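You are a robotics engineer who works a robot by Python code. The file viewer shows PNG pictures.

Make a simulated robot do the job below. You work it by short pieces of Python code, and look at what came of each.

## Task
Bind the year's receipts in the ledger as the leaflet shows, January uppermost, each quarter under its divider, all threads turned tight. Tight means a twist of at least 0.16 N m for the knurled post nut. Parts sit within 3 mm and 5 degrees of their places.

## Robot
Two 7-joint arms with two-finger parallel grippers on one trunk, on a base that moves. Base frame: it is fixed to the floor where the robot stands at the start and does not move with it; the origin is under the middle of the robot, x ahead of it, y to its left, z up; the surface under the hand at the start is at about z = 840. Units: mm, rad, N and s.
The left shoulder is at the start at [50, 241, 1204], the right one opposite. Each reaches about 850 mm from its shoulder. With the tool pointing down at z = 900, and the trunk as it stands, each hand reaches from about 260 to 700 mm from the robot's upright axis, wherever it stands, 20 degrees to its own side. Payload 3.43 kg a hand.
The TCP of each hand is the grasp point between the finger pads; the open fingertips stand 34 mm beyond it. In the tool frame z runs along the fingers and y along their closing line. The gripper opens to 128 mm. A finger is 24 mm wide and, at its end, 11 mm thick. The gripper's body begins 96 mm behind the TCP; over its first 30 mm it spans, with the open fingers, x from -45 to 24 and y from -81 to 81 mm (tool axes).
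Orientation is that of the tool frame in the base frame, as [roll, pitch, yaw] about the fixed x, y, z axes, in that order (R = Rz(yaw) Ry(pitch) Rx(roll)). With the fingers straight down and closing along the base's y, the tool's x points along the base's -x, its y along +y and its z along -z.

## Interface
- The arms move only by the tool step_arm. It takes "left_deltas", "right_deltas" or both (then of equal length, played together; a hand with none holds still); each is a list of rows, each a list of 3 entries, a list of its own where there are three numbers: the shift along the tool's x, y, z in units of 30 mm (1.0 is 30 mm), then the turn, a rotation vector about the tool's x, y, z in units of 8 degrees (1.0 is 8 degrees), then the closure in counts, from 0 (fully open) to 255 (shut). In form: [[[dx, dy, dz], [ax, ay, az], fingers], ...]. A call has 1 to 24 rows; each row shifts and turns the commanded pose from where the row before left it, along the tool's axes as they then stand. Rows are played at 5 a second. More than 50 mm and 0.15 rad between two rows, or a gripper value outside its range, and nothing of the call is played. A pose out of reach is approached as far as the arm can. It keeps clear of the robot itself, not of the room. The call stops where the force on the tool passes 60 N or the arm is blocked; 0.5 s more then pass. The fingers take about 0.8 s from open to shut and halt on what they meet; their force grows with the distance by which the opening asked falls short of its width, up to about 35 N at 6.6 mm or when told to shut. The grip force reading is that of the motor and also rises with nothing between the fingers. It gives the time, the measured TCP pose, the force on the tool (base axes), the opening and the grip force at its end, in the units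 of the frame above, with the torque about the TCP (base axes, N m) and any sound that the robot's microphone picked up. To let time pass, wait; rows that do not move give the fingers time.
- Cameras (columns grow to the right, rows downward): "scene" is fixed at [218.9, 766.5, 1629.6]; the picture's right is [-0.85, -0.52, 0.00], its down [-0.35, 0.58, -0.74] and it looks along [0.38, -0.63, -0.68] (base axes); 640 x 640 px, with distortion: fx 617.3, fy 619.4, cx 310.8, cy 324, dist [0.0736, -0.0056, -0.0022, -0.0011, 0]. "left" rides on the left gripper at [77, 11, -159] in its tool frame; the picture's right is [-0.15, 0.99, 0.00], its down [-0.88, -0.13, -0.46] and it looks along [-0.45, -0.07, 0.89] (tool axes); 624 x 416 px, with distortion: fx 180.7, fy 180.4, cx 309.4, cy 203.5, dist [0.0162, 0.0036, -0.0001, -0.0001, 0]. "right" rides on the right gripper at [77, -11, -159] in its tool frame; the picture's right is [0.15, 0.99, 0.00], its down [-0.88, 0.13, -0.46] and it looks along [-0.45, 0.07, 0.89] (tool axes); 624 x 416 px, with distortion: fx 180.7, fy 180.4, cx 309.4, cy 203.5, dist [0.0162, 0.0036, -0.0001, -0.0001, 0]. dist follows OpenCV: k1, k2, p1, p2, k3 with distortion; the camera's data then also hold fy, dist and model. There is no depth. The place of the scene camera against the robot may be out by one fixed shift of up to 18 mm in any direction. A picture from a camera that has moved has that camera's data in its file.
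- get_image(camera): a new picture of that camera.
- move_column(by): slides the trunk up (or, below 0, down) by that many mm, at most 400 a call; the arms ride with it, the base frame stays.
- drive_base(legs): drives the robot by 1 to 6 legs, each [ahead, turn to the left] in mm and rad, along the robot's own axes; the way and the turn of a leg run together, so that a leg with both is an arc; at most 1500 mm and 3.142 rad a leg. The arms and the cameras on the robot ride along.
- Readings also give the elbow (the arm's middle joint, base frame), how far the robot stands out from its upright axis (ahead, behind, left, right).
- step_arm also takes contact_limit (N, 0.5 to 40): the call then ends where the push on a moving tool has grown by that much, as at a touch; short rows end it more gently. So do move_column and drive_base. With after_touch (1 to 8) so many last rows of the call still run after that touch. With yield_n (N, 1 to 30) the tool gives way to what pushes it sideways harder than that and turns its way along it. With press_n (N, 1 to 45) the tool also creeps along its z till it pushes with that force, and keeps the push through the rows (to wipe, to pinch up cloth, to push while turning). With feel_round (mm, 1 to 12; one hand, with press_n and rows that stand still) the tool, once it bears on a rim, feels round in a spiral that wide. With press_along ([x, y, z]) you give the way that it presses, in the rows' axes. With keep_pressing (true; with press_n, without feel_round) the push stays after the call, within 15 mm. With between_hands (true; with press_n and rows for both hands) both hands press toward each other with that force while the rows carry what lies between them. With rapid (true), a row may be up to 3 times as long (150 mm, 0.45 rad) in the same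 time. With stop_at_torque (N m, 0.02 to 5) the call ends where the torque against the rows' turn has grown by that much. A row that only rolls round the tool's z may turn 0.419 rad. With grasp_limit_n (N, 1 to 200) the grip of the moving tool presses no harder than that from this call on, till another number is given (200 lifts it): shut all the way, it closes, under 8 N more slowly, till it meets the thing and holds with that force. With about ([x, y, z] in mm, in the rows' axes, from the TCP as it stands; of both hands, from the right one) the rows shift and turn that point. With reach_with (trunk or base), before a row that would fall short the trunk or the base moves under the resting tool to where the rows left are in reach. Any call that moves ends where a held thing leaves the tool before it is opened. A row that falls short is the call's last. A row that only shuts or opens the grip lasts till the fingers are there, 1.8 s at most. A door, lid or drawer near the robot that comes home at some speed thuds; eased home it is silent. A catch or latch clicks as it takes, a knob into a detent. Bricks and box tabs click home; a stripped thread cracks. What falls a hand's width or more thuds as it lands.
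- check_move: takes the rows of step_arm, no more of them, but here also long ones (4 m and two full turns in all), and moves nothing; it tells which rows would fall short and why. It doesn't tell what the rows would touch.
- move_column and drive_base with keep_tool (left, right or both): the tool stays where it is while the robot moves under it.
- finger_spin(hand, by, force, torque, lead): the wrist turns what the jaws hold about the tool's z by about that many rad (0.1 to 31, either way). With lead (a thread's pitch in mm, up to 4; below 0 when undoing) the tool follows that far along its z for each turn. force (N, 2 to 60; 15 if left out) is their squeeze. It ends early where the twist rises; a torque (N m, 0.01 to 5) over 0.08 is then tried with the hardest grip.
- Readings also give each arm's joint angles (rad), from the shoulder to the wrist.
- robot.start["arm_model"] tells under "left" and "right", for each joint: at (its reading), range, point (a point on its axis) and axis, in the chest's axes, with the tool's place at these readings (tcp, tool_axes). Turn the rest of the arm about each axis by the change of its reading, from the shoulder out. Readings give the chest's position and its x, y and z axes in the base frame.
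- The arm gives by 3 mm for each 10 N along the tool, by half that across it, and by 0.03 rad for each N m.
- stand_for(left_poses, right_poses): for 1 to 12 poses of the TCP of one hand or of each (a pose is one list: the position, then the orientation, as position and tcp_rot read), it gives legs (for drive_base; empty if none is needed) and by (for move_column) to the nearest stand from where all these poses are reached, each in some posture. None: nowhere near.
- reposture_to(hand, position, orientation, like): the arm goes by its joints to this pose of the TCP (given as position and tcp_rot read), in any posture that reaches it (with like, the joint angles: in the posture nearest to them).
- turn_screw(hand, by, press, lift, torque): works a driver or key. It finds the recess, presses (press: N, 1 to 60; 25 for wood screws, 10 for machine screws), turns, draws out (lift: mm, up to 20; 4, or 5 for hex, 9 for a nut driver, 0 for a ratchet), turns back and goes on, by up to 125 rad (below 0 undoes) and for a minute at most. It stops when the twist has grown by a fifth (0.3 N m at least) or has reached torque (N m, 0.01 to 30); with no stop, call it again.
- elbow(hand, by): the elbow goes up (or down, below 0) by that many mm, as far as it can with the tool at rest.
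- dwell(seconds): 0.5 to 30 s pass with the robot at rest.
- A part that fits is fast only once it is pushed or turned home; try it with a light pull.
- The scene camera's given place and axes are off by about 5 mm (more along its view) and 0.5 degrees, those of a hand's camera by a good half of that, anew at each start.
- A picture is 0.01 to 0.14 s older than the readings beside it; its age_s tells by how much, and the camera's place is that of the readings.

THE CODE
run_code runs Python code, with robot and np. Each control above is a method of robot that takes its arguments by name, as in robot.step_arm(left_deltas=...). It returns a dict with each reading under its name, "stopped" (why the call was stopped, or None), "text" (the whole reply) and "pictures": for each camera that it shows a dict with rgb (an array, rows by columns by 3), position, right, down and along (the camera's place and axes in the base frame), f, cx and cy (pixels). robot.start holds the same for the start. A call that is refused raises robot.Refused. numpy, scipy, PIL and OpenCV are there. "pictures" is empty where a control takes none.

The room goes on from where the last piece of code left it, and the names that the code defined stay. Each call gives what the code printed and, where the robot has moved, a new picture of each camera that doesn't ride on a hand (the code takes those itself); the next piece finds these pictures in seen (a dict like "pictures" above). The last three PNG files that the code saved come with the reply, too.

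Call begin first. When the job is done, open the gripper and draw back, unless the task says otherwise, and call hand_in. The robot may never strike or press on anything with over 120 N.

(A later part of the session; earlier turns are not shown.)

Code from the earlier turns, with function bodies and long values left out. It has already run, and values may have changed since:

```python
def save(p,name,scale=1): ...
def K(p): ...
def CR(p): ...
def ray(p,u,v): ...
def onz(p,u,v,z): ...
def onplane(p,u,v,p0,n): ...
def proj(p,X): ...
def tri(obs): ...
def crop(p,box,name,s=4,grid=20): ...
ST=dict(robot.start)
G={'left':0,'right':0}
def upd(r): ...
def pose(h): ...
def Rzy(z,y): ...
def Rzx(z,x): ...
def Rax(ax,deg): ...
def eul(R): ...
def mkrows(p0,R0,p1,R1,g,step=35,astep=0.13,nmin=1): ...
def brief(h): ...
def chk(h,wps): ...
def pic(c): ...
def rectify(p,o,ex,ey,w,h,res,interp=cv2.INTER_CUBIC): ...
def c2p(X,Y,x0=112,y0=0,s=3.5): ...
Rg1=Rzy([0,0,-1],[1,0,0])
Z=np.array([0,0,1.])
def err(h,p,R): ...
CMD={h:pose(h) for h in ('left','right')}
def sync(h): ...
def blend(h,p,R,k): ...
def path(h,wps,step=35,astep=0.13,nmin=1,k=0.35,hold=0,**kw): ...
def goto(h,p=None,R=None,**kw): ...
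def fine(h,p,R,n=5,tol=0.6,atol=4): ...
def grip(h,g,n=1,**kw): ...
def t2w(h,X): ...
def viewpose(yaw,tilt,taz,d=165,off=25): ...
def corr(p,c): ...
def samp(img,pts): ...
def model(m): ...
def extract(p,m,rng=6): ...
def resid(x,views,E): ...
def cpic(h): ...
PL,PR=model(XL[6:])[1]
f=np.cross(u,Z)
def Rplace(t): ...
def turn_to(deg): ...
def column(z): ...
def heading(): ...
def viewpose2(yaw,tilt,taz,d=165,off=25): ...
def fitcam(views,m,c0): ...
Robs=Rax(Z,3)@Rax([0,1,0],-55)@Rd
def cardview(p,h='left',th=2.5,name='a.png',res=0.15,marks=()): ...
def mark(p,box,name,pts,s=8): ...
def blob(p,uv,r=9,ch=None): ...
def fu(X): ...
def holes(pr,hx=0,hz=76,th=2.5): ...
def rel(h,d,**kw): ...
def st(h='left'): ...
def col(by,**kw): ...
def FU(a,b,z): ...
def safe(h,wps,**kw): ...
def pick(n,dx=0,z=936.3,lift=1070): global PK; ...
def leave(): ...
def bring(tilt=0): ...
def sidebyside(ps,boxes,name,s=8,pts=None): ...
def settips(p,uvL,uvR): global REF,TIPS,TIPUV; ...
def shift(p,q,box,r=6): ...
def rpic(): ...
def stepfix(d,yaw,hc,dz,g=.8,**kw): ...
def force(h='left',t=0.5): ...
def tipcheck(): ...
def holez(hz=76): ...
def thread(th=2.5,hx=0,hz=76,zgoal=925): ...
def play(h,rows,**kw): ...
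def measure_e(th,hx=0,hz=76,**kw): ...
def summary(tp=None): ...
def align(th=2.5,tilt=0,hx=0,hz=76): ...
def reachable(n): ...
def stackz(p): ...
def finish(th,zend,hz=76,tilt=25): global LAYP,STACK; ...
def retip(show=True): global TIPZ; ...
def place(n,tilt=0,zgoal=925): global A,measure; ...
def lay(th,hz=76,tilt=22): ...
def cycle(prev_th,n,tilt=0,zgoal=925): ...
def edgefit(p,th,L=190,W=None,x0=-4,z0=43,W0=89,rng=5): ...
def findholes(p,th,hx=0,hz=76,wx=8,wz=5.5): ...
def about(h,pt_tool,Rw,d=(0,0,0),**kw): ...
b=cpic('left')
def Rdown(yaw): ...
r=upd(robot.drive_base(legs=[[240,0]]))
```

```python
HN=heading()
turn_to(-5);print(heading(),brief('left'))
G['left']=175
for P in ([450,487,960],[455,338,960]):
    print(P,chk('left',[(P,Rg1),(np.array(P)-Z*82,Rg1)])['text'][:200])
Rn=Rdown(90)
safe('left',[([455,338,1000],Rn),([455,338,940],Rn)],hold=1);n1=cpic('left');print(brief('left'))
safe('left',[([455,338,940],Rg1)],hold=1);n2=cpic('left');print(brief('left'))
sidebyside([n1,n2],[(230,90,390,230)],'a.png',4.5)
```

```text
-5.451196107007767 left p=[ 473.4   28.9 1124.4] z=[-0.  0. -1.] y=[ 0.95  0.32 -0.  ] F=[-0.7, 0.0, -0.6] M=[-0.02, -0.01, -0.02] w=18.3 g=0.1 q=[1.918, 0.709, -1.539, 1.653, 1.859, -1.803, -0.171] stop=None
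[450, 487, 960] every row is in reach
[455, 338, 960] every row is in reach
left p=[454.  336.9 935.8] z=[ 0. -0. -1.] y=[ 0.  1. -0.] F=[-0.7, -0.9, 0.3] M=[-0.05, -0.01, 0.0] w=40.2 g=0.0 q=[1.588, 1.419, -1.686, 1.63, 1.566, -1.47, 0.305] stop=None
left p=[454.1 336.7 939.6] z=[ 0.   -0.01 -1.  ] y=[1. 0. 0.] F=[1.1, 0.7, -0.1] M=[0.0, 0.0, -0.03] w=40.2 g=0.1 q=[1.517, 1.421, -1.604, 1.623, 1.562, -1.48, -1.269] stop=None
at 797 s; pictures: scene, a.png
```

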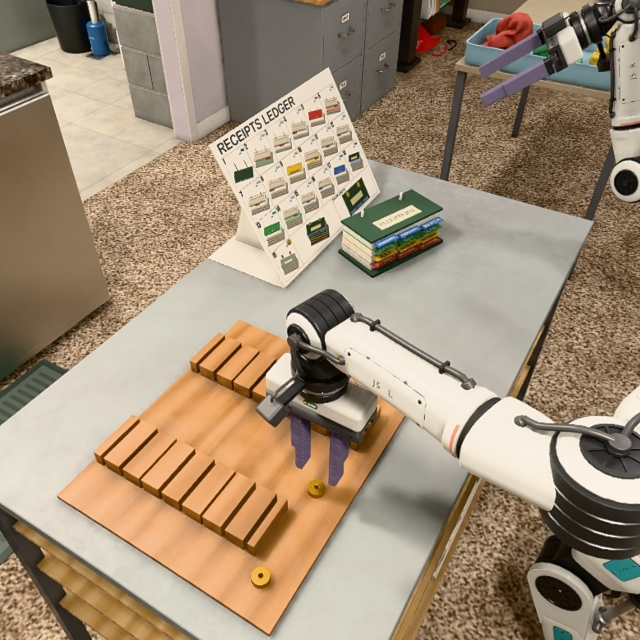

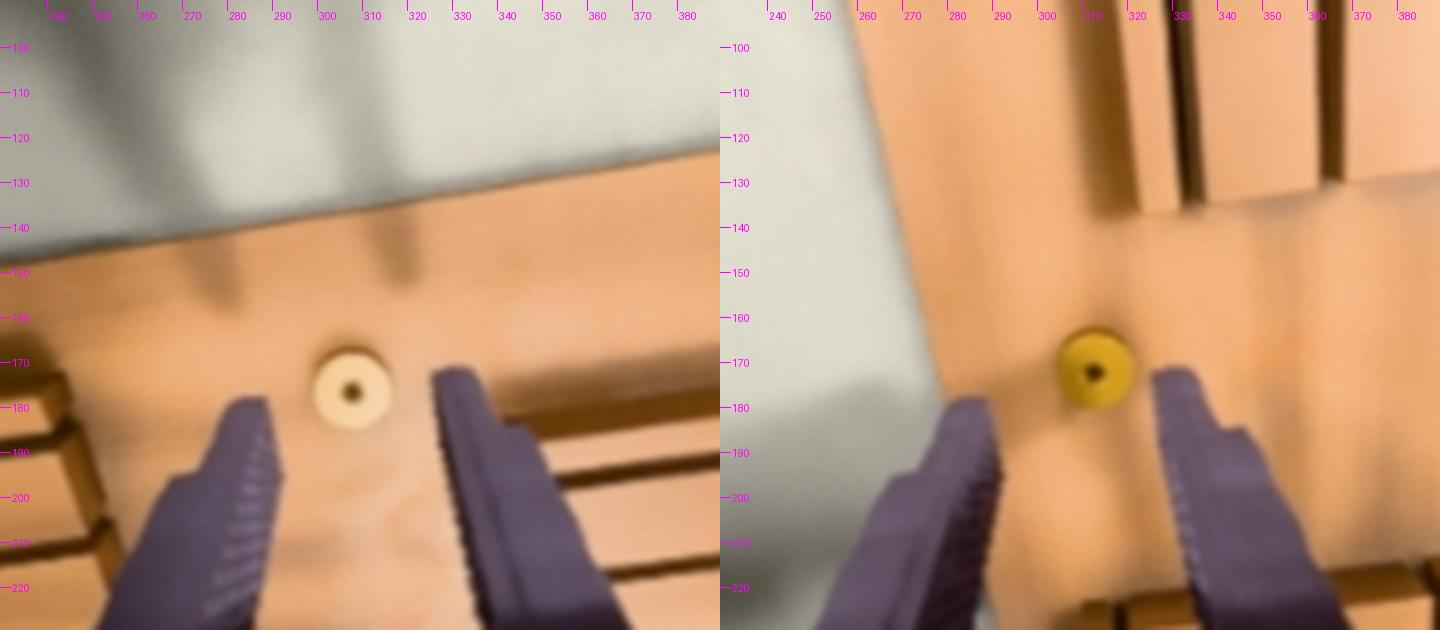

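```python
N1,res=tri([(n1,307.7,176.6),(n2,312.7,172.1)]);print(N1,res)
for z in (852,856,860): print(onz(n1,307.7,176.6,z),onz(n2,312.7,172.1,z))
goto('left',[N1[0],N1[1],905],Rg1);print(fine('left',[N1[0],N1[1],900],Rg1,n=3))
n3=cpic('left')
r=goto('left',[N1[0],N1[1],870],Rg1,step=1.5,contact_limit=3,k=0);print(brief('left'))
n4=cpic('left')
sidebyside([n3,n4],[(270,150,350,225)],'a.png',8)
```

```text
[460.14 335.99 854.16] [[0.3, -0.3], [0.3, 0.3]]
[461.24 335.39 852.  ] [459.77 335.79 852.  ]
[459.86 335.65 856.  ] [459.89 337.07 856.  ]
[458.48 335.92 860.  ] [460.   338.36 860.  ]
(array([-0.96, -0.61, -0.5 ]), array([-0.  , -1.59,  4.8 ]))
STOP stopped in row 16 (left hand): the force on the tool changed by as much as 
left p=[460.2 336.6 882.5] z=[ 0. -0. -1.] y=[1. 0. 0.] F=[0.4, -0.2, -0.1] M=[0.0, 0.0, 0.0] w=40.2 g=0.3 q=[1.41, 1.374, -1.639, 1.573, 1.539, -1.344, -1.272] stop=stopped in row 16 (left hand): the force on the tool changed by as much as was asked; the commanded pose now lies on the row's line, as far along as the tool got
at 803 s; pictures: scene, a.png
```

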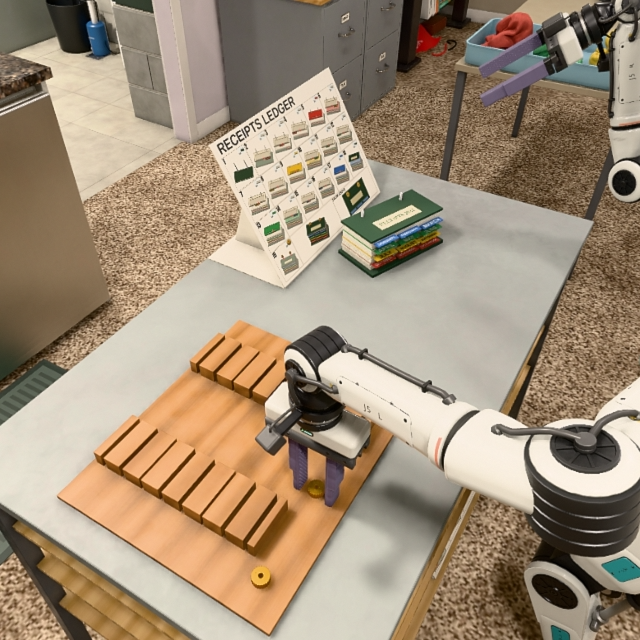

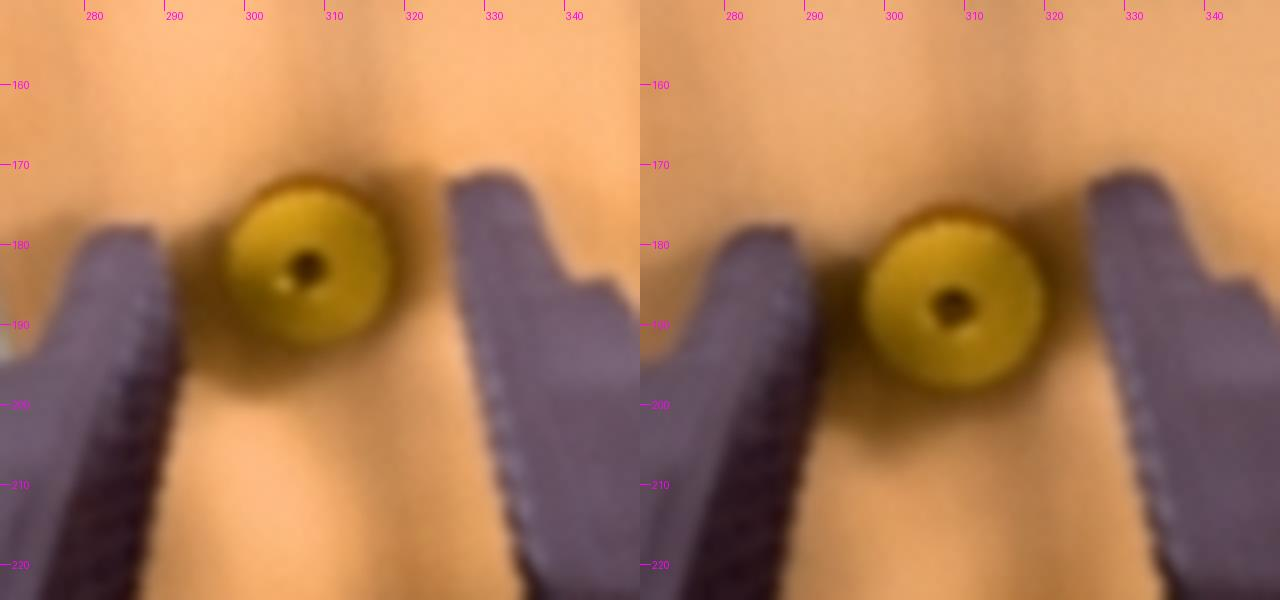

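```python
def nutintool(p,uv,zt):
    pp,RR=pose('left');return (onplane(p,*uv,pp+RR[:,2]*zt,RR[:,2])-pp)@RR
rel('left',Z*1.5,k=0,hold=1);print(brief('left'))
grip('left',255,1,grasp_limit_n=10);print(brief('left'));a=cpic('left')
grip('left',185,2)
goto('left',None,Rax(Z,90)@CMD['left'][1],k=0,hold=1,contact_limit=5);print(brief('left'));b=cpic('left')
grip('left',255,1,grasp_limit_n=200);print(brief('left'));c=cpic('left')
print(proj(c,t2w('left',[[0,0,28],[0,0,34]])))
sidebyside([a,b,c],[(285,165,335,210)],'a.png',9)
```

```text
left p=[460.1 336.7 882.3] z=[ 0. -0. -1.] y=[1. 0. 0.] F=[-1.1, 0.5, 0.0] M=[0.03, 0.02, -0.03] w=40.2 g=0.1 q=[1.412, 1.375, -1.637, 1.573, 1.539, -1.346, -1.272] stop=None
left p=[460.1 336.7 882.4] z=[ 0. -0. -1.] y=[1. 0. 0.] F=[-0.8, 0.3, 0.4] M=[-0.02, 0.01, 0.01] w=23.6 g=10.5 q=[1.412, 1.375, -1.637, 1.574, 1.539, -1.347, -1.272] stop=None
left p=[461.1 337.4 883.6] z=[ 0.  0. -1.] y=[-0.  1.  0.] F=[-1.1, -0.2, -0.2] M=[-0.01, 0.02, 0.05] w=34.6 g=0.2 q=[1.353, 1.372, -1.578, 1.573, 1.522, -1.349, 0.304] stop=None
left p=[461.  337.4 883.9] z=[ 0.  0. -1.] y=[-0.  1.  0.] F=[0.1, -0.1, 1.1] M=[0.01, -0.02, -0.01] w=23.3 g=35.5 q=[1.353, 1.374, -1.578, 1.573, 1.524, -1.349, 0.302] stop=None
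[[308.41 186.41]
 [308.44 184.44]]
at 811 s; pictures: scene, a.png
```

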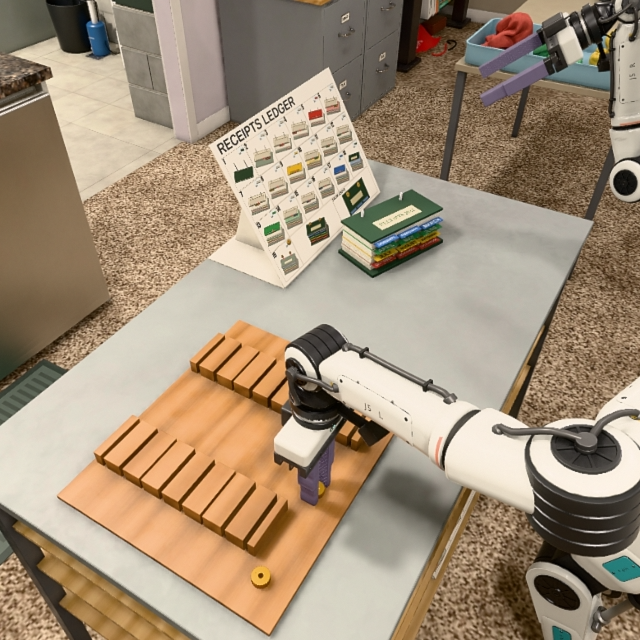

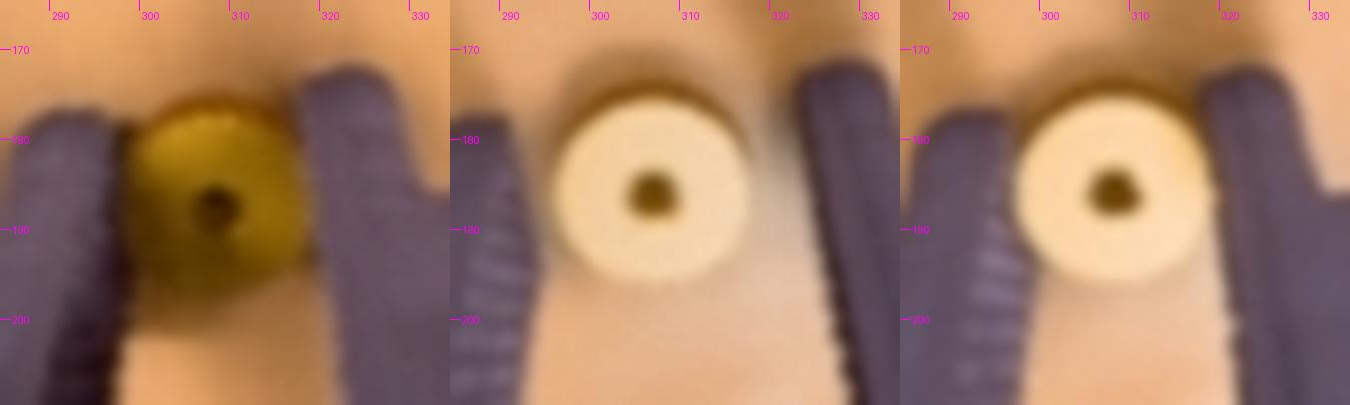

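```python
safe('left',[([461,337,920],Rn)],step=10);safe('left',[([480,250,1040],Rn),([500,30,1080],Rn)])
print(ST['left_width']);turn_to(HN);print(heading(),ST['chest position'])
PT=[]
def over(P,z,yaws,off=0):
    out=[]
    for yw in yaws:
        R=Rdown(yw);safe('left',[(np.array([P[0],P[1],z])-R[:,0]*off,R)],astep=.14);fine('left',np.array([P[0],P[1],z])-R[:,0]*off,R,n=2);out.append(cpic('left'));print(yw,ST['left_joint angles'],pose('left')[0])
    return out
safe('left',[([640,-240,1050],Rn)])
PT=over(PL,1000,[90,0,-90],off=10)
sidebyside(PT,[(275,140,345,215)],'a.png',6.5,[PL+Z*87,PL+Z*73])
```

```text
STOP stopped in row 2 (left hand): the held thing left the tool; the commanded p
Traceback (most recent call last):
  File "code82", line 2, in <module>
    safe('left',[([461,337,920],Rn)],step=10);safe('left',[([480,250,1040],Rn),([500,30,1080],Rn)])
                                              ~~~~^^^^^^^^^^^^^^^^^^^^^^^^^^^^^^^^^^^^^^^^^^^^^^^^^
  File "code34", line 6, in safe
    if r['stopped']: raise Exception(r['stopped'])
                     ^^^^^^^^^^^^^^^^^^^^^^^^^^^^^
Exception: stopped in row 2 (left hand): the held thing left the tool; the commanded pose is now the measured one
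at 813 s; pictures: scene
```

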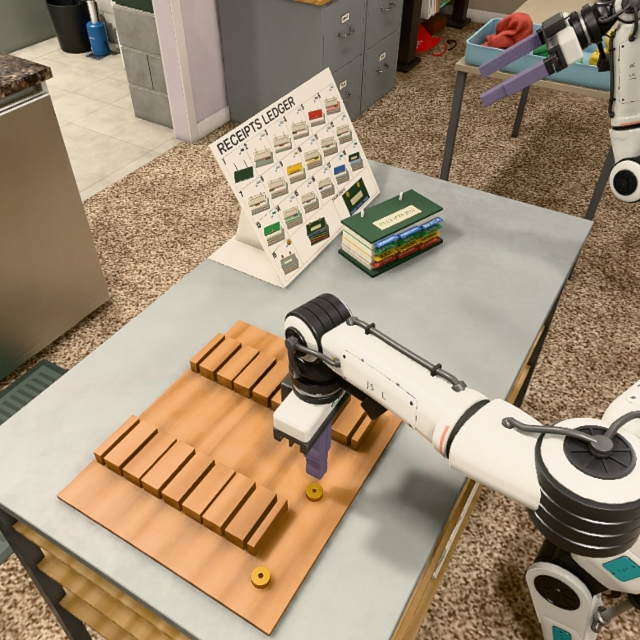

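```python
print(ST['text'])
G['left']=175;grip('left',175,2)
a=cpic('left')
safe('left',[([461,337,935],Rg1)],hold=1);b=cpic('left')
sidebyside([a,b],[(265,140,355,220)],'a.png',7)
```

```text
t: 812.7
left_position: [461.3, 333.6, 927.5]
left_tcp_rot: [3.139, 0.005, -3.142]
left_wrist_force: [-0.3, -1.1, 0.3]
left_moment: [0.01, 0.01, 0.0]
left_width: 0.3
left_gripper_force: 27.9
left_joint angles: [1.405, 1.389, -1.504, 1.607, 1.532, -1.473, 0.316]
left_elbow: [171.3, 403.9, 1193.4]
right_position: [537.1, -479.5, 1143.4]
right_tcp_rot: [-3.14, 0.963, -2.767]
right_wrist_force: [0.2, -0.1, 0.3]
right_moment: [-0.01, -0.01, -0.01]
right_width: 127.9
right_gripper_force: 0.1
right_joint angles: [0.792, 0.318, 0.264, 1.892, -2.398, 1.876, 2.831]
right_elbow: [231.2, -490.7, 1011.7]
left joints allow a turn about the tool's z of: [3.316, -2.618]
trunk travel left (down, up): [-375.0, 26.0]
robot x, y, heading: [-7.3, -123.2, -0.093]
stands out: [639.0, 280.0, 596.0, 437.0]
chest position: [-4.5, -123.1, 1205.1]
chest axes: [[0.9955, -0.0947, 0.0], [0.0947, 0.9955, 0.0], [0.0, 0.0, 1.0]]
stopped in row 2 (left hand): the held thing left the tool; the commanded pose is now the measured one
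at 817 s; pictures: scene, a.png
```

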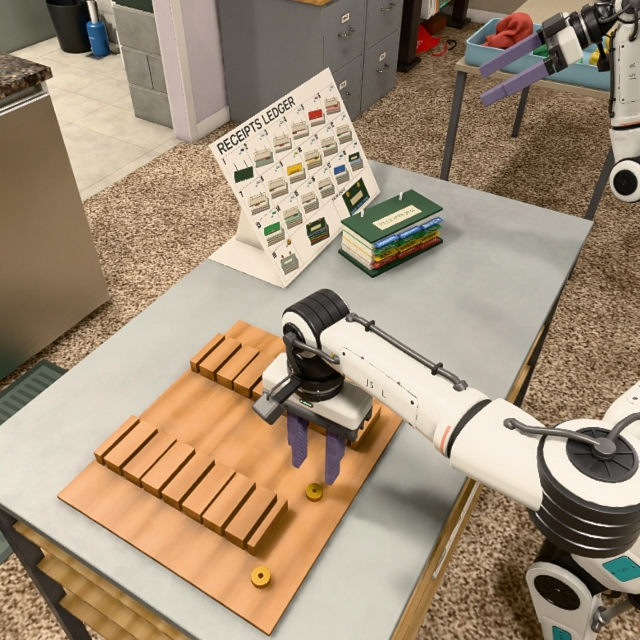

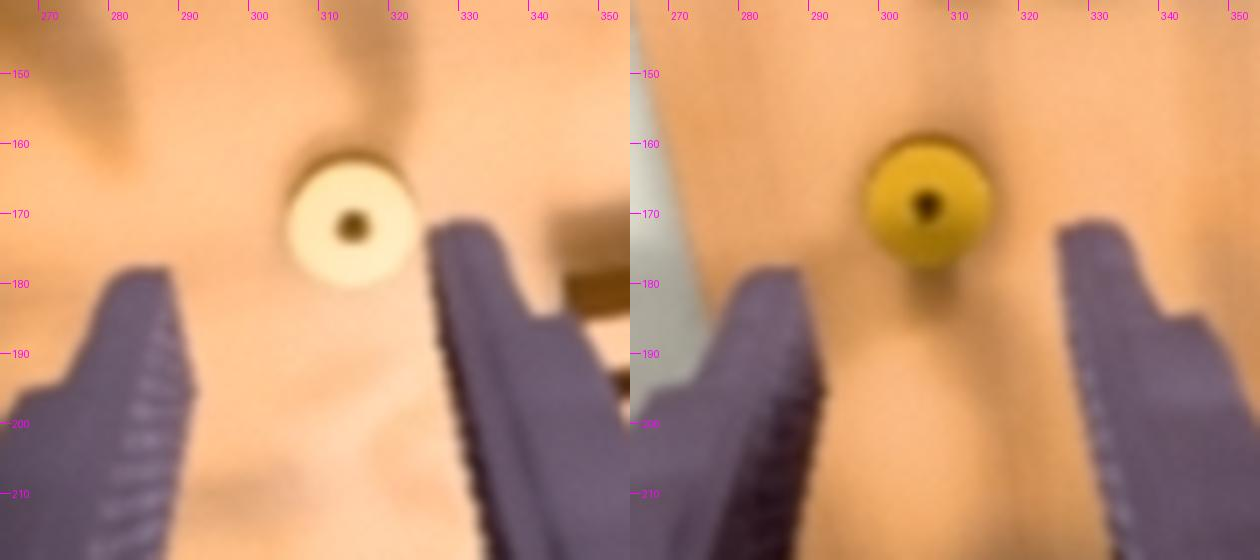

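```python
N1,res=tri([(a,314.9,171.8),(b,307,168.8)]);print(N1,res)
def nutgrab(N,R0,R1,force=12):
    G['left']=175
    goto('left',[N[0],N[1],905],R0);print(fine('left',[N[0],N[1],895],R0,n=3))
    goto('left',[N[0],N[1],884],R0,step=2,contact_limit=3,k=0)
    grip('left',255,1,grasp_limit_n=8);print(brief('left'))
    grip('left',185,2)
    goto('left',CMD['left'][0]+Z*1,R1,k=0,hold=1,contact_limit=5)
    r=rel('left',-Z*8,step=.6,contact_limit=2.5,k=0);print(brief('left'))
    b=cpic('left')
    grip('left',255,1,grasp_limit_n=force);print(brief('left'));c=cpic('left')
    return b,c
b,c=nutgrab(N1,Rg1,Rn)
rel('left',Z*5,step=2,k=0,hold=1);print(brief('left'));d1=cpic('left')
upd(robot.dwell(seconds=5));print(brief('left'));d2=cpic('left')
sidebyside([b,c,d1,d2],[(290,168,328,205)],'a.png',9)
```

```text
[459.58 341.93 852.99] [[-0.2, 0.2], [-0.2, -0.2]]
(array([ 0.98, -0.17, -0.1 ]), array([6.01, 3.57, 6.79]))
left p=[460.5 341.  885.3] z=[-0.  0. -1.] y=[ 1. -0. -0.] F=[0.4, 0.2, -0.3] M=[0.03, -0.01, 0.01] w=23.9 g=5.3 q=[1.288, 1.379, -1.485, 1.564, 1.518, -1.379, -1.29] stop=None
STOP stopped in row 10 (left hand): the force on the tool changed by as much as 
left p=[459.8 342.5 882.9] z=[-0.  0. -1.] y=[-0.  1.  0.] F=[0.8, 0.3, -0.4] M=[0.01, 0.0, -0.02] w=34.9 g=0.1 q=[1.211, 1.375, -1.405, 1.562, 1.499, -1.384, 0.283] stop=stopped in row 10 (left hand): the force on the tool changed by as much as was asked; the commanded pose now lies on the row's line, as far along as the tool got
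left p=[460.4 341.5 882.6] z=[-0.  0. -1.] y=[-0.  1.  0.] F=[0.3, 0.7, 0.5] M=[0.02, 0.0, 0.02] w=23.8 g=9.9 q=[1.211, 1.372, -1.403, 1.559, 1.499, -1.386, 0.283] stop=None
left p=[458.8 342.5 888.1] z=[-0.  0. -1.] y=[-0.  1.  0.] F=[0.3, 0.9, 0.0] M=[0.01, 0.01, -0.01] w=23.8 g=10.1 q=[1.216, 1.379, -1.398, 1.564, 1.501, -1.398, 0.281] stop=None
left p=[458.8 342.6 888. ] z=[-0.  0. -1.] y=[-0.  1.  0.] F=[0.0, -0.7, -0.5] M=[-0.02, -0.02, 0.0] w=23.8 g=9.7 q=[1.216, 1.377, -1.398, 1.564, 1.501, -1.398, 0.281] stop=None
at 837 s; pictures: scene, a.png
```

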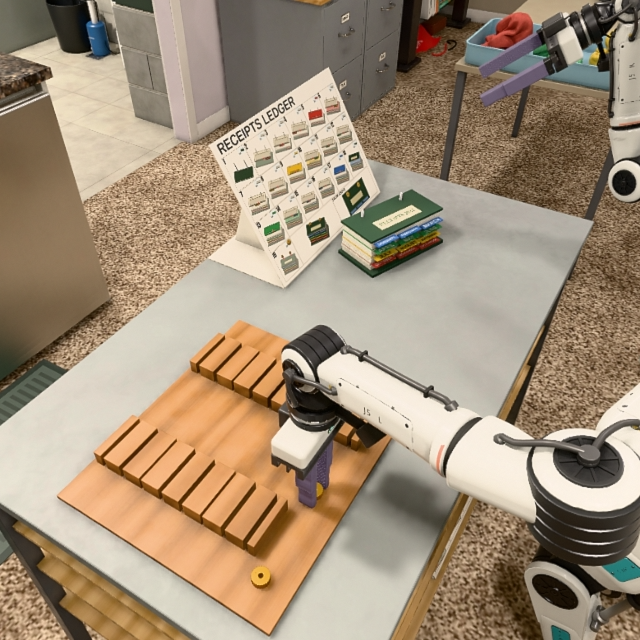

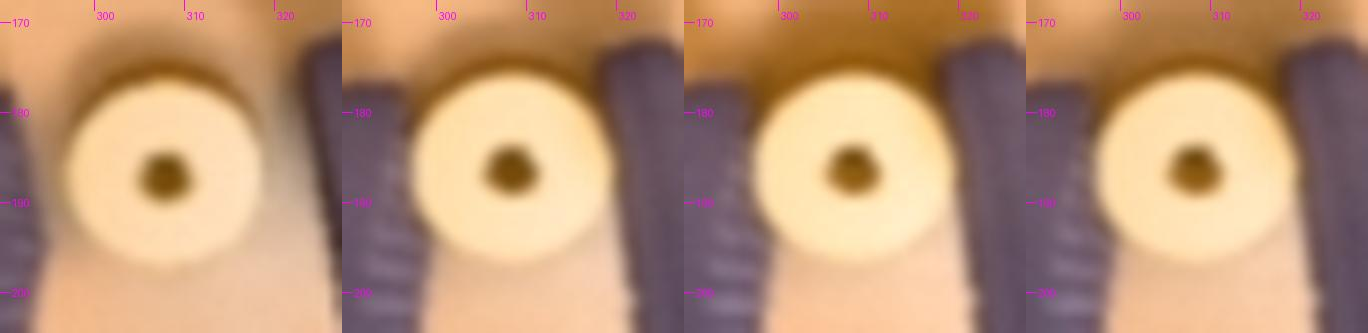

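```python
def nutpix():
    p=cpic('left');uv,d=blob(p,(308.4,186.5),5);return uv
print(nutpix())
safe('left',[([440,330,892],Rn)],step=5);print(nutpix(),ST['left_width'])
safe('left',[([400,300,895],Rn),([395,60,895],Rn)],step=12);print(nutpix(),ST['left_width'])
safe('left',[([470,10,895],Rn)],step=12);print(nutpix(),ST['left_width'],ST['left_elbow'])
turn_to(HN);print(heading(),ST['chest position'],nutpix(),brief('left'))
```

```text
[308.35 186.43]
[308.37 186.45] 23.8
[311.54 187.61] 23.8
[310.23 186.29] 23.8 [328.2, 275.8, 1134.5]
-49.05877278023264 [-4.3, -122.5, 1198.9] [301.15 193.67] left p=[ 431.1 -353.1  895.2] z=[ 0. -0. -1.] y=[ 0.69  0.72 -0.  ] F=[0.5, 0.8, -0.7] M=[-0.01, 0.02, -0.04] w=23.8 g=9.4 q=[1.302, 0.707, -1.429, 1.765, 1.361, -1.571, 1.136] stop=None
at 849 s; pictures: scene
```

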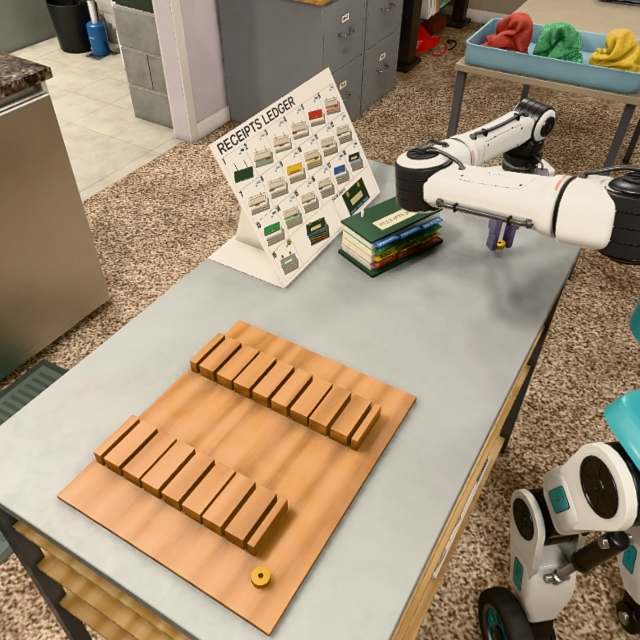

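```python
Rc=CMD['left'][1]
safe('left',[([450,-340,985],Rc),([640,-240,985],Rdown(45))],step=12,astep=.08)
def over(P,z,yaws,off=0):
    out=[]
    for yw in yaws:
        R=Rdown(yw);Q=np.array([P[0],P[1],z])-R[:,0]*off;safe('left',[(Q,R)],astep=.1,step=10);fine('left',Q,R,n=2);out.append(cpic('left'));print(yw,ST['left_joint angles'],pose('left')[0])
    return out
PT=over(PL,980,[90,0,-90],off=20)
sidebyside(PT,[(275,145,340,210)],'a.png',7,[PL+Z*87,PL+Z*73])
```

```text
90 [1.415, 0.942, -1.237, 1.072, 1.389, -1.707, 0.956] [ 706.1 -226.1  981.6]
0 [1.417, 0.923, -1.269, 1.124, 1.415, -1.691, -0.536] [ 687.9 -246.9  980. ]
-90 [1.426, 1.026, -1.307, 1.304, 1.456, -1.688, -2.026] [ 666.7 -227.8  979.6]
at 867 s; pictures: scene, a.png
```

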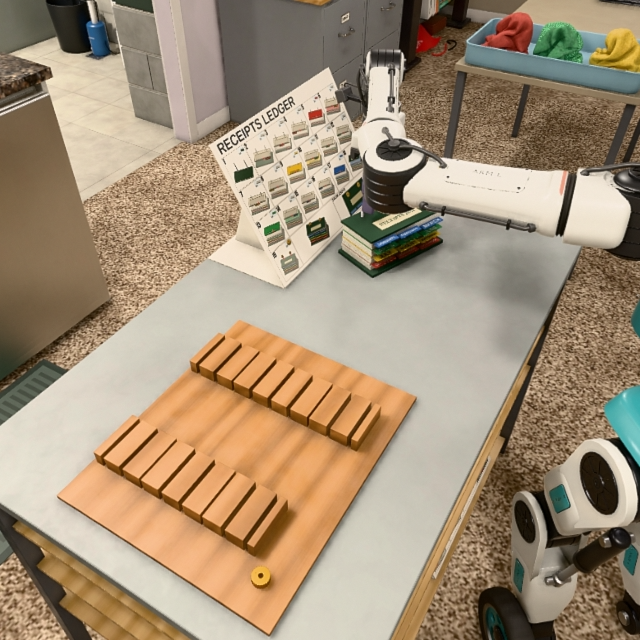

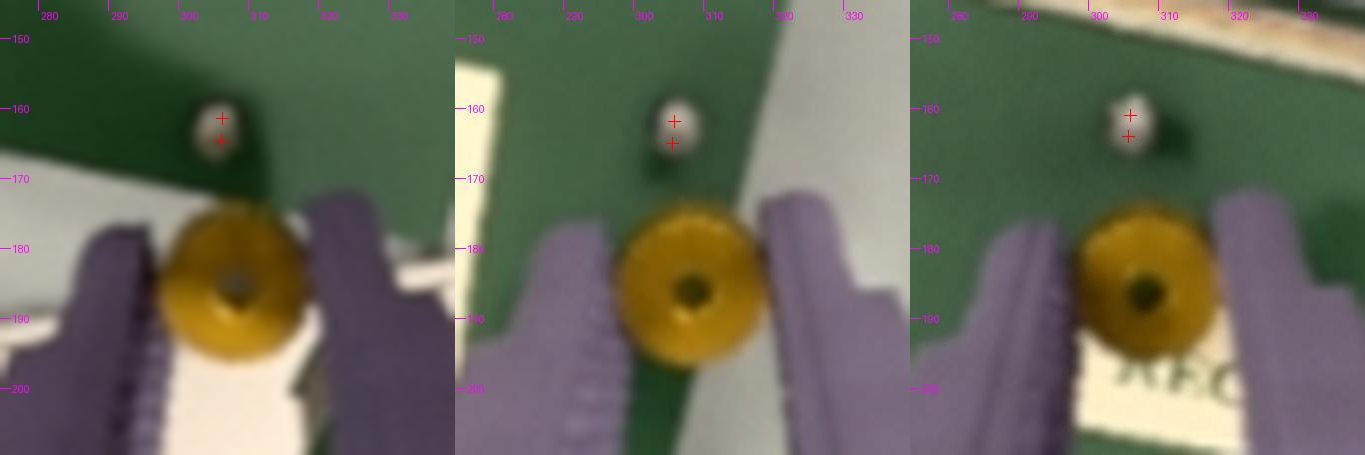

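```python
PLt,res=tri([(PT[0],305.4,163.2),(PT[1],306.1,162.6),(PT[2],306.1,162.1)]);print(PLt,res)
Rs_=Rdown(45)
Q=np.array([PLt[0],PLt[1],0])-Rs_[:,0]*.3
safe('left',[(Q+Z*984,Rs_)],astep=.1,step=10)
def descend(Q,R,zs):
    for z in zs:
        goto('left',Q+Z*z,R,k=.6,hold=1,step=2,contact_limit=3);e,a=err('left',Q+Z*z,R);print(z,e,a,ST['stopped'] is not None)
        if ST['stopped']: return
descend(Q,Rs_,[980,977,974.5,972.5,971])
a=cpic('left')
r=rel('left',-Z*9,step=.8,contact_limit=2.5,k=0);print(brief('left'),upd(robot.dwell(seconds=.5))['left_mean force'])
b=cpic('left');sidebyside([a,b],[(280,160,336,210)],'a.png',10)
```

```text
[ 687.27 -227.08  924.42] [[0.6, -0.3], [-0.1, 0.6], [-0.0, -0.3]]
980 [-1.01 -0.89 -0.6 ] [ 0.29  3.95 -0.81] False
977 [ 0.19 -0.89 -0.6 ] [ 8.2  -3.96  0.21] False
974.5 [-0.91  0.71  0.  ] [-6.08 -1.   -0.8 ] False
972.5 [0.69 0.61 0.3 ] [-6.08 -1.   -0.8 ] False
971 [-0.01  0.21 -0.8 ] [ 0.99  3.25 -0.81] False
left p=[ 687.7 -228.   964.6] z=[ 0. -0. -1.] y=[0.71 0.71 0.  ] F=[-1.2, -1.5, -0.1] M=[-0.03, 0.03, -0.03] w=23.8 g=10.1 q=[1.374, 0.99, -1.262, 1.194, 1.415, -1.66, 0.25] stop=None [-0.99, -1.17, 0.15]
at 879 s; pictures: scene, a.png
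```

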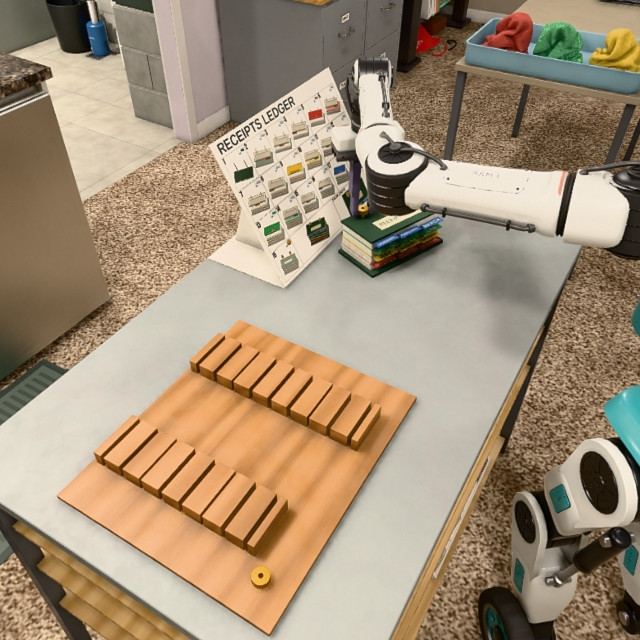

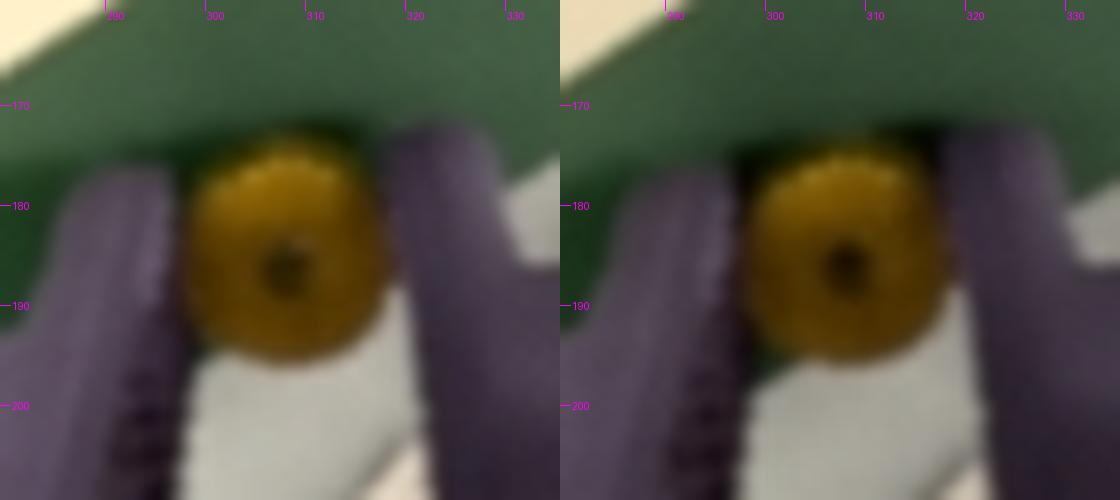

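```python
r=rel('left',-Z*6+np.array([-.3,-.3,0]),step=.6,contact_limit=3,k=0);print(brief('left'),upd(robot.dwell(seconds=.5))['left_mean force'])
b=cpic('left');sidebyside([b],[(280,160,336,210)],'a.png',10);print(ST['text'])
```

```text
STOP stopped in row 8 (left hand): the force on the tool changed by as much as w
left p=[ 687.2 -227.9  959.7] z=[ 0. -0. -1.] y=[0.71 0.71 0.  ] F=[0.6, -1.2, 0.0] M=[-0.04, 0.01, 0.02] w=23.8 g=9.9 q=[1.367, 0.986, -1.262, 1.192, 1.414, -1.653, 0.251] stop=stopped in row 8 (left hand): the force on the tool changed by as much as was asked; the commanded pose now lies on the row's line, as far along as the tool got [-0.58, -1.72, 0.24]
t: 881.7
left_position: [687.2, -227.8, 959.7]
left_tcp_rot: [-3.14, 0.003, 2.355]
left_wrist_force: [0.3, -2.9, -1.3]
left_mean force: [-0.58, -1.72, 0.24]
left_moment: [0.0, 0.01, 0.02]
left_width: 23.8
left_gripper_force: 9.6
left_joint angles: [1.367, 0.99, -1.262, 1.194, 1.415, -1.651, 0.251]
left_elbow: [518.4, 21.0, 1174.3]
right_position: [140.1, -755.8, 1144.4]
right_tcp_rot: [-3.141, 0.964, 2.753]
right_wrist_force: [0.2, 0.0, 0.3]
right_mean force: [-0.45, -0.06, -0.06]
right_moment: [0.0, -0.03, -0.02]
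right_width: 127.9
right_gripper_force: 0.0
right_joint angles: [0.787, 0.316, 0.267, 1.892, -2.4, 1.874, 2.826]
right_elbow: [-85.4, -550.7, 1009.8]
trunk travel left (down, up): [-377.0, 24.0]
robot x, y, heading: [-3.1, -124.5, -0.86]
stands out: [639.0, 280.0, 554.0, 437.0]
chest position: [-4.7, -122.5, 1204.9]
chest axes: [[0.6549, -0.7557, -0.0002], [0.7557, 0.6549, 0.0002], [0.0, -0.0003, 1.0]]
at 882 s; pictures: scene, a.png
```

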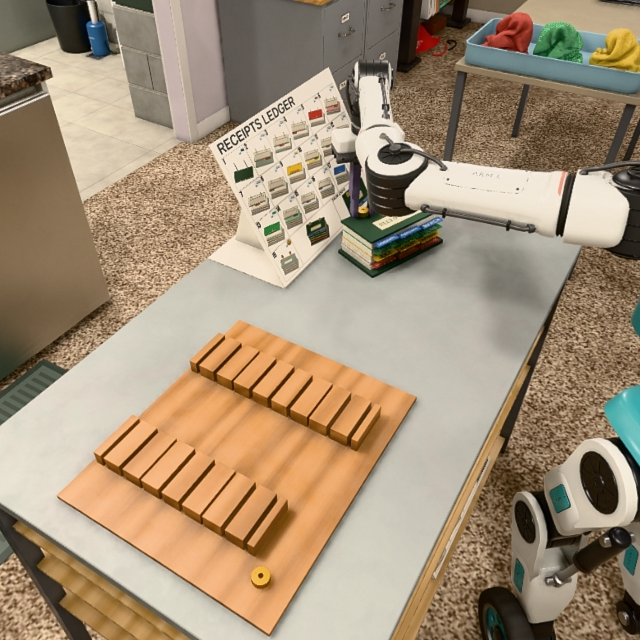

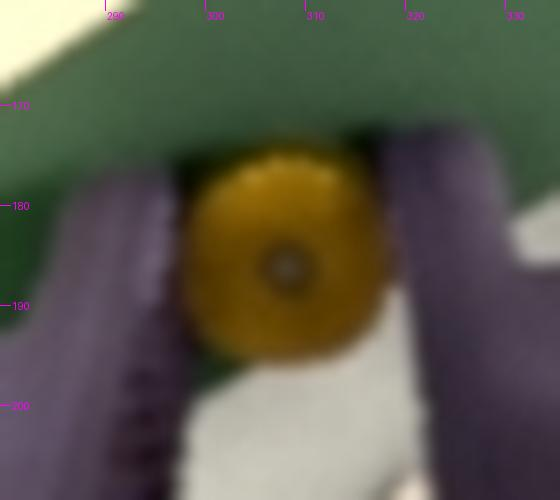

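```python
def show(r): print([l for l in r['text'].split('\n') if not l.startswith(('right','chest','stands','robot x','trunk','left_elbow','left_tcp'))])
r=play('left',[[[0,0,0],[0,0,0],255]]*6,press_n=3);show(r)
r=play('left',[[[0,0,0],[0,0,1.0],255]]*19,press_n=3,stop_at_torque=0.1);show(r);sync('left')
b=cpic('left');sidebyside([b],[(280,160,336,210)],'a.png',10)
```

```text
['t: 883.0', 'left_position: [687.2, -227.8, 959.7]', 'left_wrist_force: [-0.5, -2.2, 2.5]', 'left_mean force: [-0.36, -2.36, 2.24]', 'left_moment: [-0.04, 0.04, 0.0]', 'left_width: 23.8', 'left_gripper_force: 10.1', 'left_joint angles: [1.365, 0.99, -1.26, 1.194, 1.414, -1.649, 0.25]', "left joints allow a turn about the tool's z of: [3.142, -2.793]"]
['t: 887.4', 'left_position: [687.4, -227.2, 959.5]', 'left_wrist_force: [-1.6, -2.0, 2.3]', 'left_moment: [-0.03, 0.05, 0.0]', 'left_width: 23.8', 'left_gripper_force: 10.3', 'left_joint angles: [1.349, 0.99, -1.237, 1.197, 1.405, -1.658, -2.407]', "left joints allow a turn about the tool's z of: [0.524, -5.411]"]
at 887 s; pictures: scene, a.png
```

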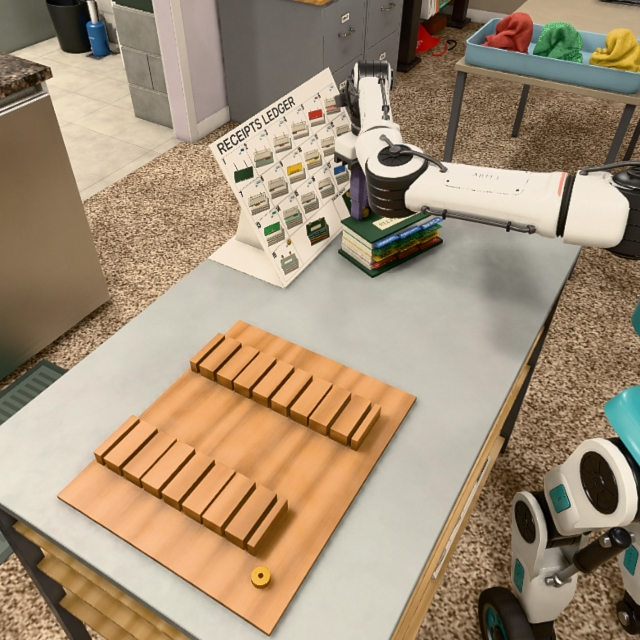

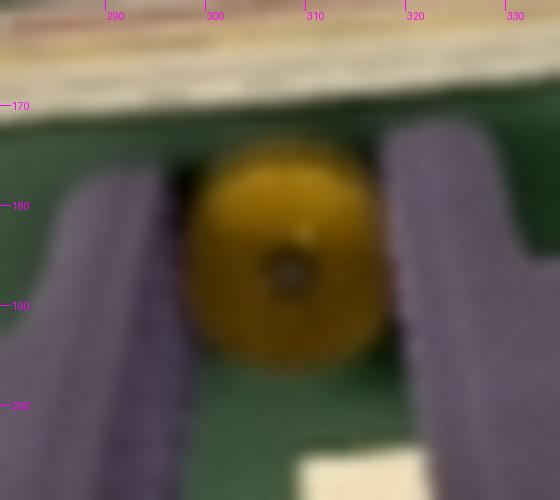

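```python
rel('left',np.array([-.4,-.5,0]),k=0,hold=1)
def spin(by,**kw):
    r=upd(robot.finger_spin(hand='left',by=by,**kw));show(r);sync('left');return r
r=spin(12.5,force=12,torque=0.22,lead=0.8)
b=cpic('left');sidebyside([b],[(280,160,336,210)],'a.png',10)
```

```text
['t: 935.4', 'left_position: [686.6, -226.7, 956.2]', 'left_wrist_force: [-0.2, -0.7, -0.2]', 'left_mean force: [-0.08, -0.03, 0.06]', 'left_moment: [-0.02, 0.01, -0.03]', 'left_width: 37.7', 'left_gripper_force: 0.0', 'left_joint angles: [1.084, 0.874, -0.74, 1.173, 1.114, -1.841, -2.423]', 'fingers rolled: 12.497', 'strokes: 5']
at 935 s; pictures: scene, a.png
```

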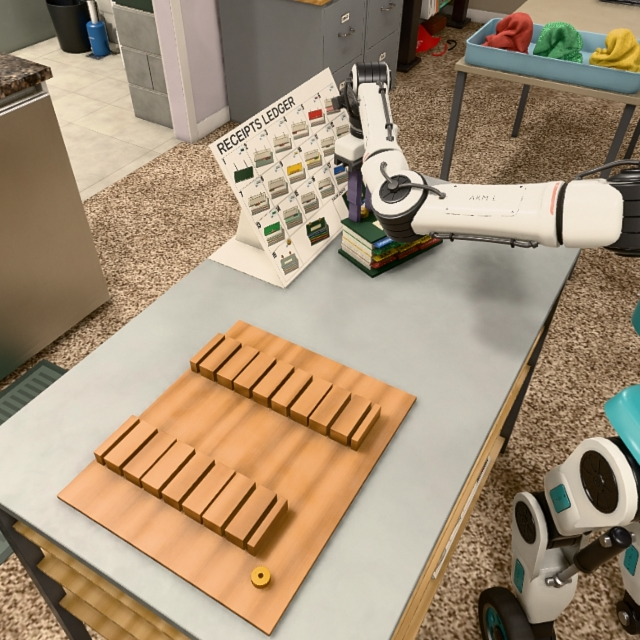

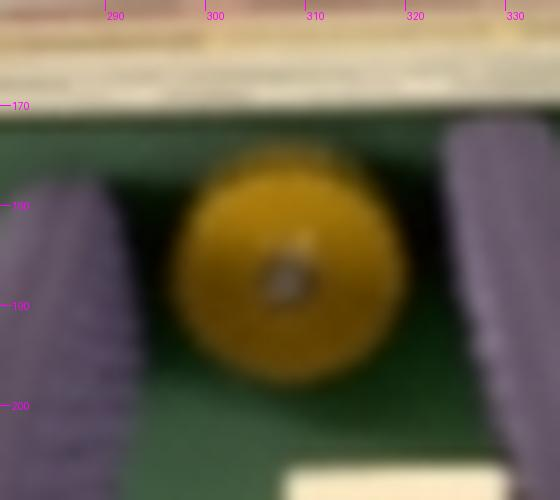

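```python
G['left']=180
r=rel('left',-Z*9,step=.6,contact_limit=2.5,k=0);print(brief('left'));ZC=pose('left')[0][2]
b=cpic('left')
rel('left',Z*2.5,k=0,hold=2);print(brief('left'))
c=cpic('left');sidebyside([b,c],[(280,160,336,210)],'a.png',10)
```

```text
STOP stopped in row 9 (left hand): the force on the tool changed by as much as w
left p=[ 688.9 -227.4  954.3] z=[-0.01 -0.   -1.  ] y=[-0.24 -0.97  0.  ] F=[0.5, 0.6, 0.8] M=[0.06, 0.01, -0.03] w=37.7 g=0.1 q=[1.082, 0.873, -0.742, 1.168, 1.112, -1.836, -2.424] stop=stopped in row 9 (left hand): the force on the tool changed by as much as was asked; the commanded pose now lies on the row's line, as far along as the tool got
left p=[ 688.  -227.9  956.3] z=[-0.01 -0.   -1.  ] y=[-0.24 -0.97  0.  ] F=[0.2, 0.1, -0.6] M=[0.03, 0.01, 0.0] w=37.7 g=0.0 q=[1.086, 0.873, -0.74, 1.169, 1.112, -1.841, -2.424] stop=None
at 938 s; pictures: scene, a.png
```

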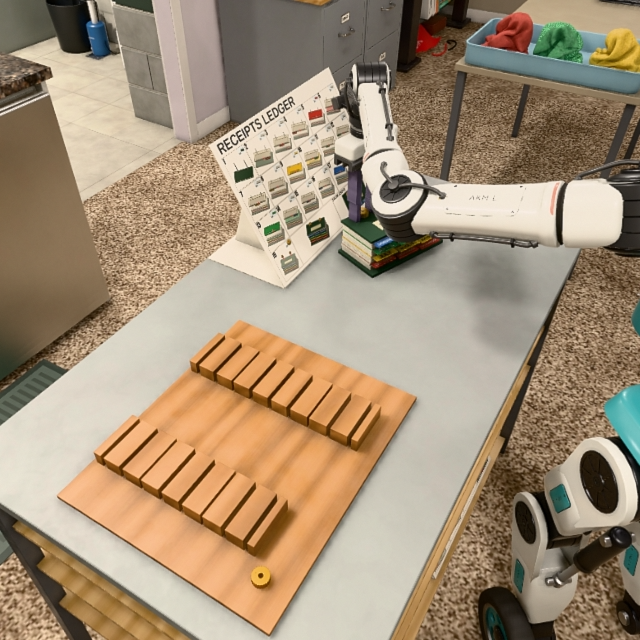

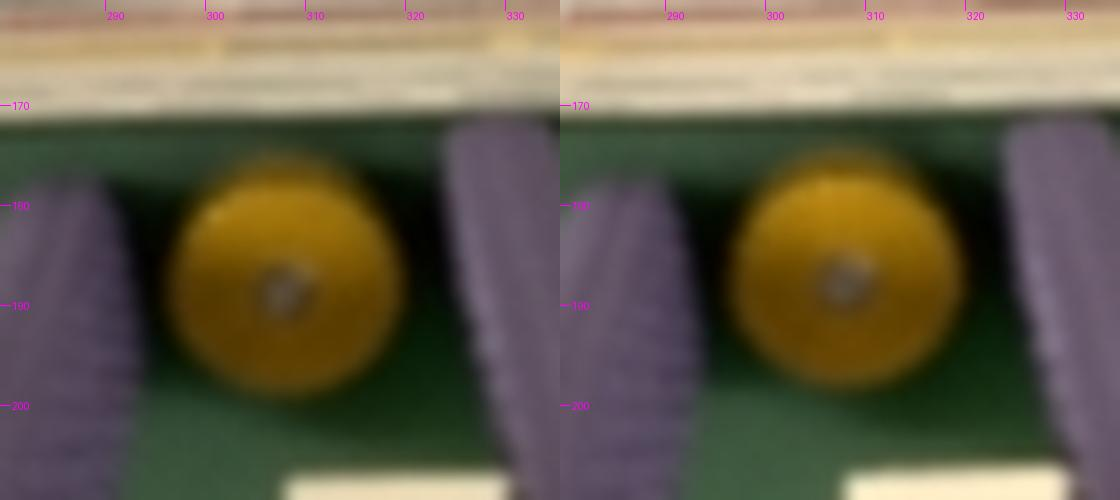

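```python
rel('left',Z*.7+np.array([-.7,.3,0]),k=0,hold=1)
r=spin(12.5,force=12,torque=0.22,lead=0.05)
b=cpic('left');sidebyside([b],[(280,160,336,210)],'a.png',10)
```

```text
['t: 989.4', 'left_position: [687.3, -226.7, 956.2]', 'left_wrist_force: [0.1, -0.4, -0.3]', 'left_mean force: [-0.04, 0.05, -0.13]', 'left_moment: [0.01, 0.01, -0.01]', 'left_width: 37.3', 'left_gripper_force: 0.0', 'left_joint angles: [1.049, 0.85, -0.663, 1.171, 1.061, -1.871, -2.377]', 'fingers rolled: 12.497', 'strokes: 5']
at 989 s; pictures: scene, a.png
```

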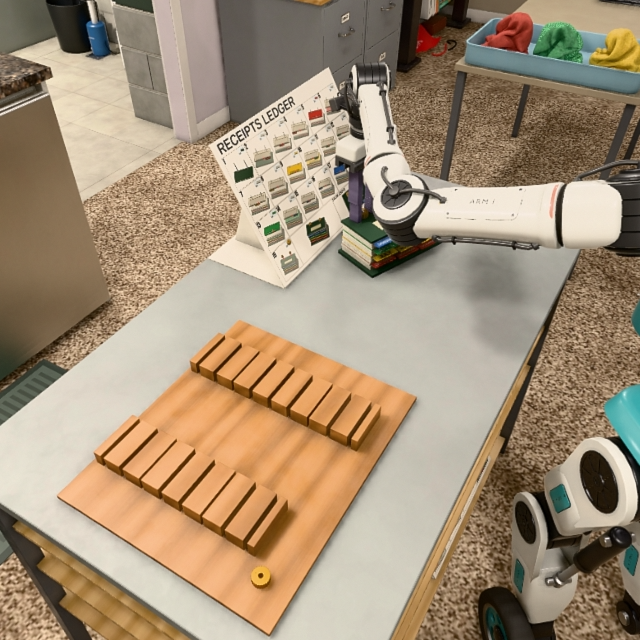

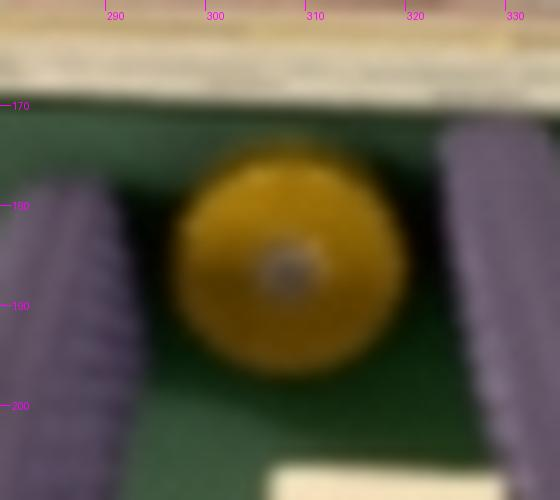

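```python
print(ST['left_elbow'])
r=spin(12.5,force=12,torque=0.22,lead=0.05);print(ST['left_elbow'],r['stopped'])
b=cpic('left');sidebyside([b],[(280,160,336,210)],'a.png',10)
```

```text
[502.5, -1.2, 1116.7]
['t: 1043.5', 'left_position: [688.0, -227.3, 955.7]', 'left_wrist_force: [0.1, 0.4, -0.3]', 'left_mean force: [0.07, 0.1, 0.12]', 'left_moment: [-0.01, 0.0, 0.02]', 'left_width: 38.1', 'left_gripper_force: 0.1', 'left_joint angles: [1.042, 0.834, -0.635, 1.166, 1.033, -1.887, -2.314]', 'fingers rolled: 12.497', 'strokes: 5']
[507.5, -4.9, 1112.4] None
at 1044 s; pictures: scene, a.png
```

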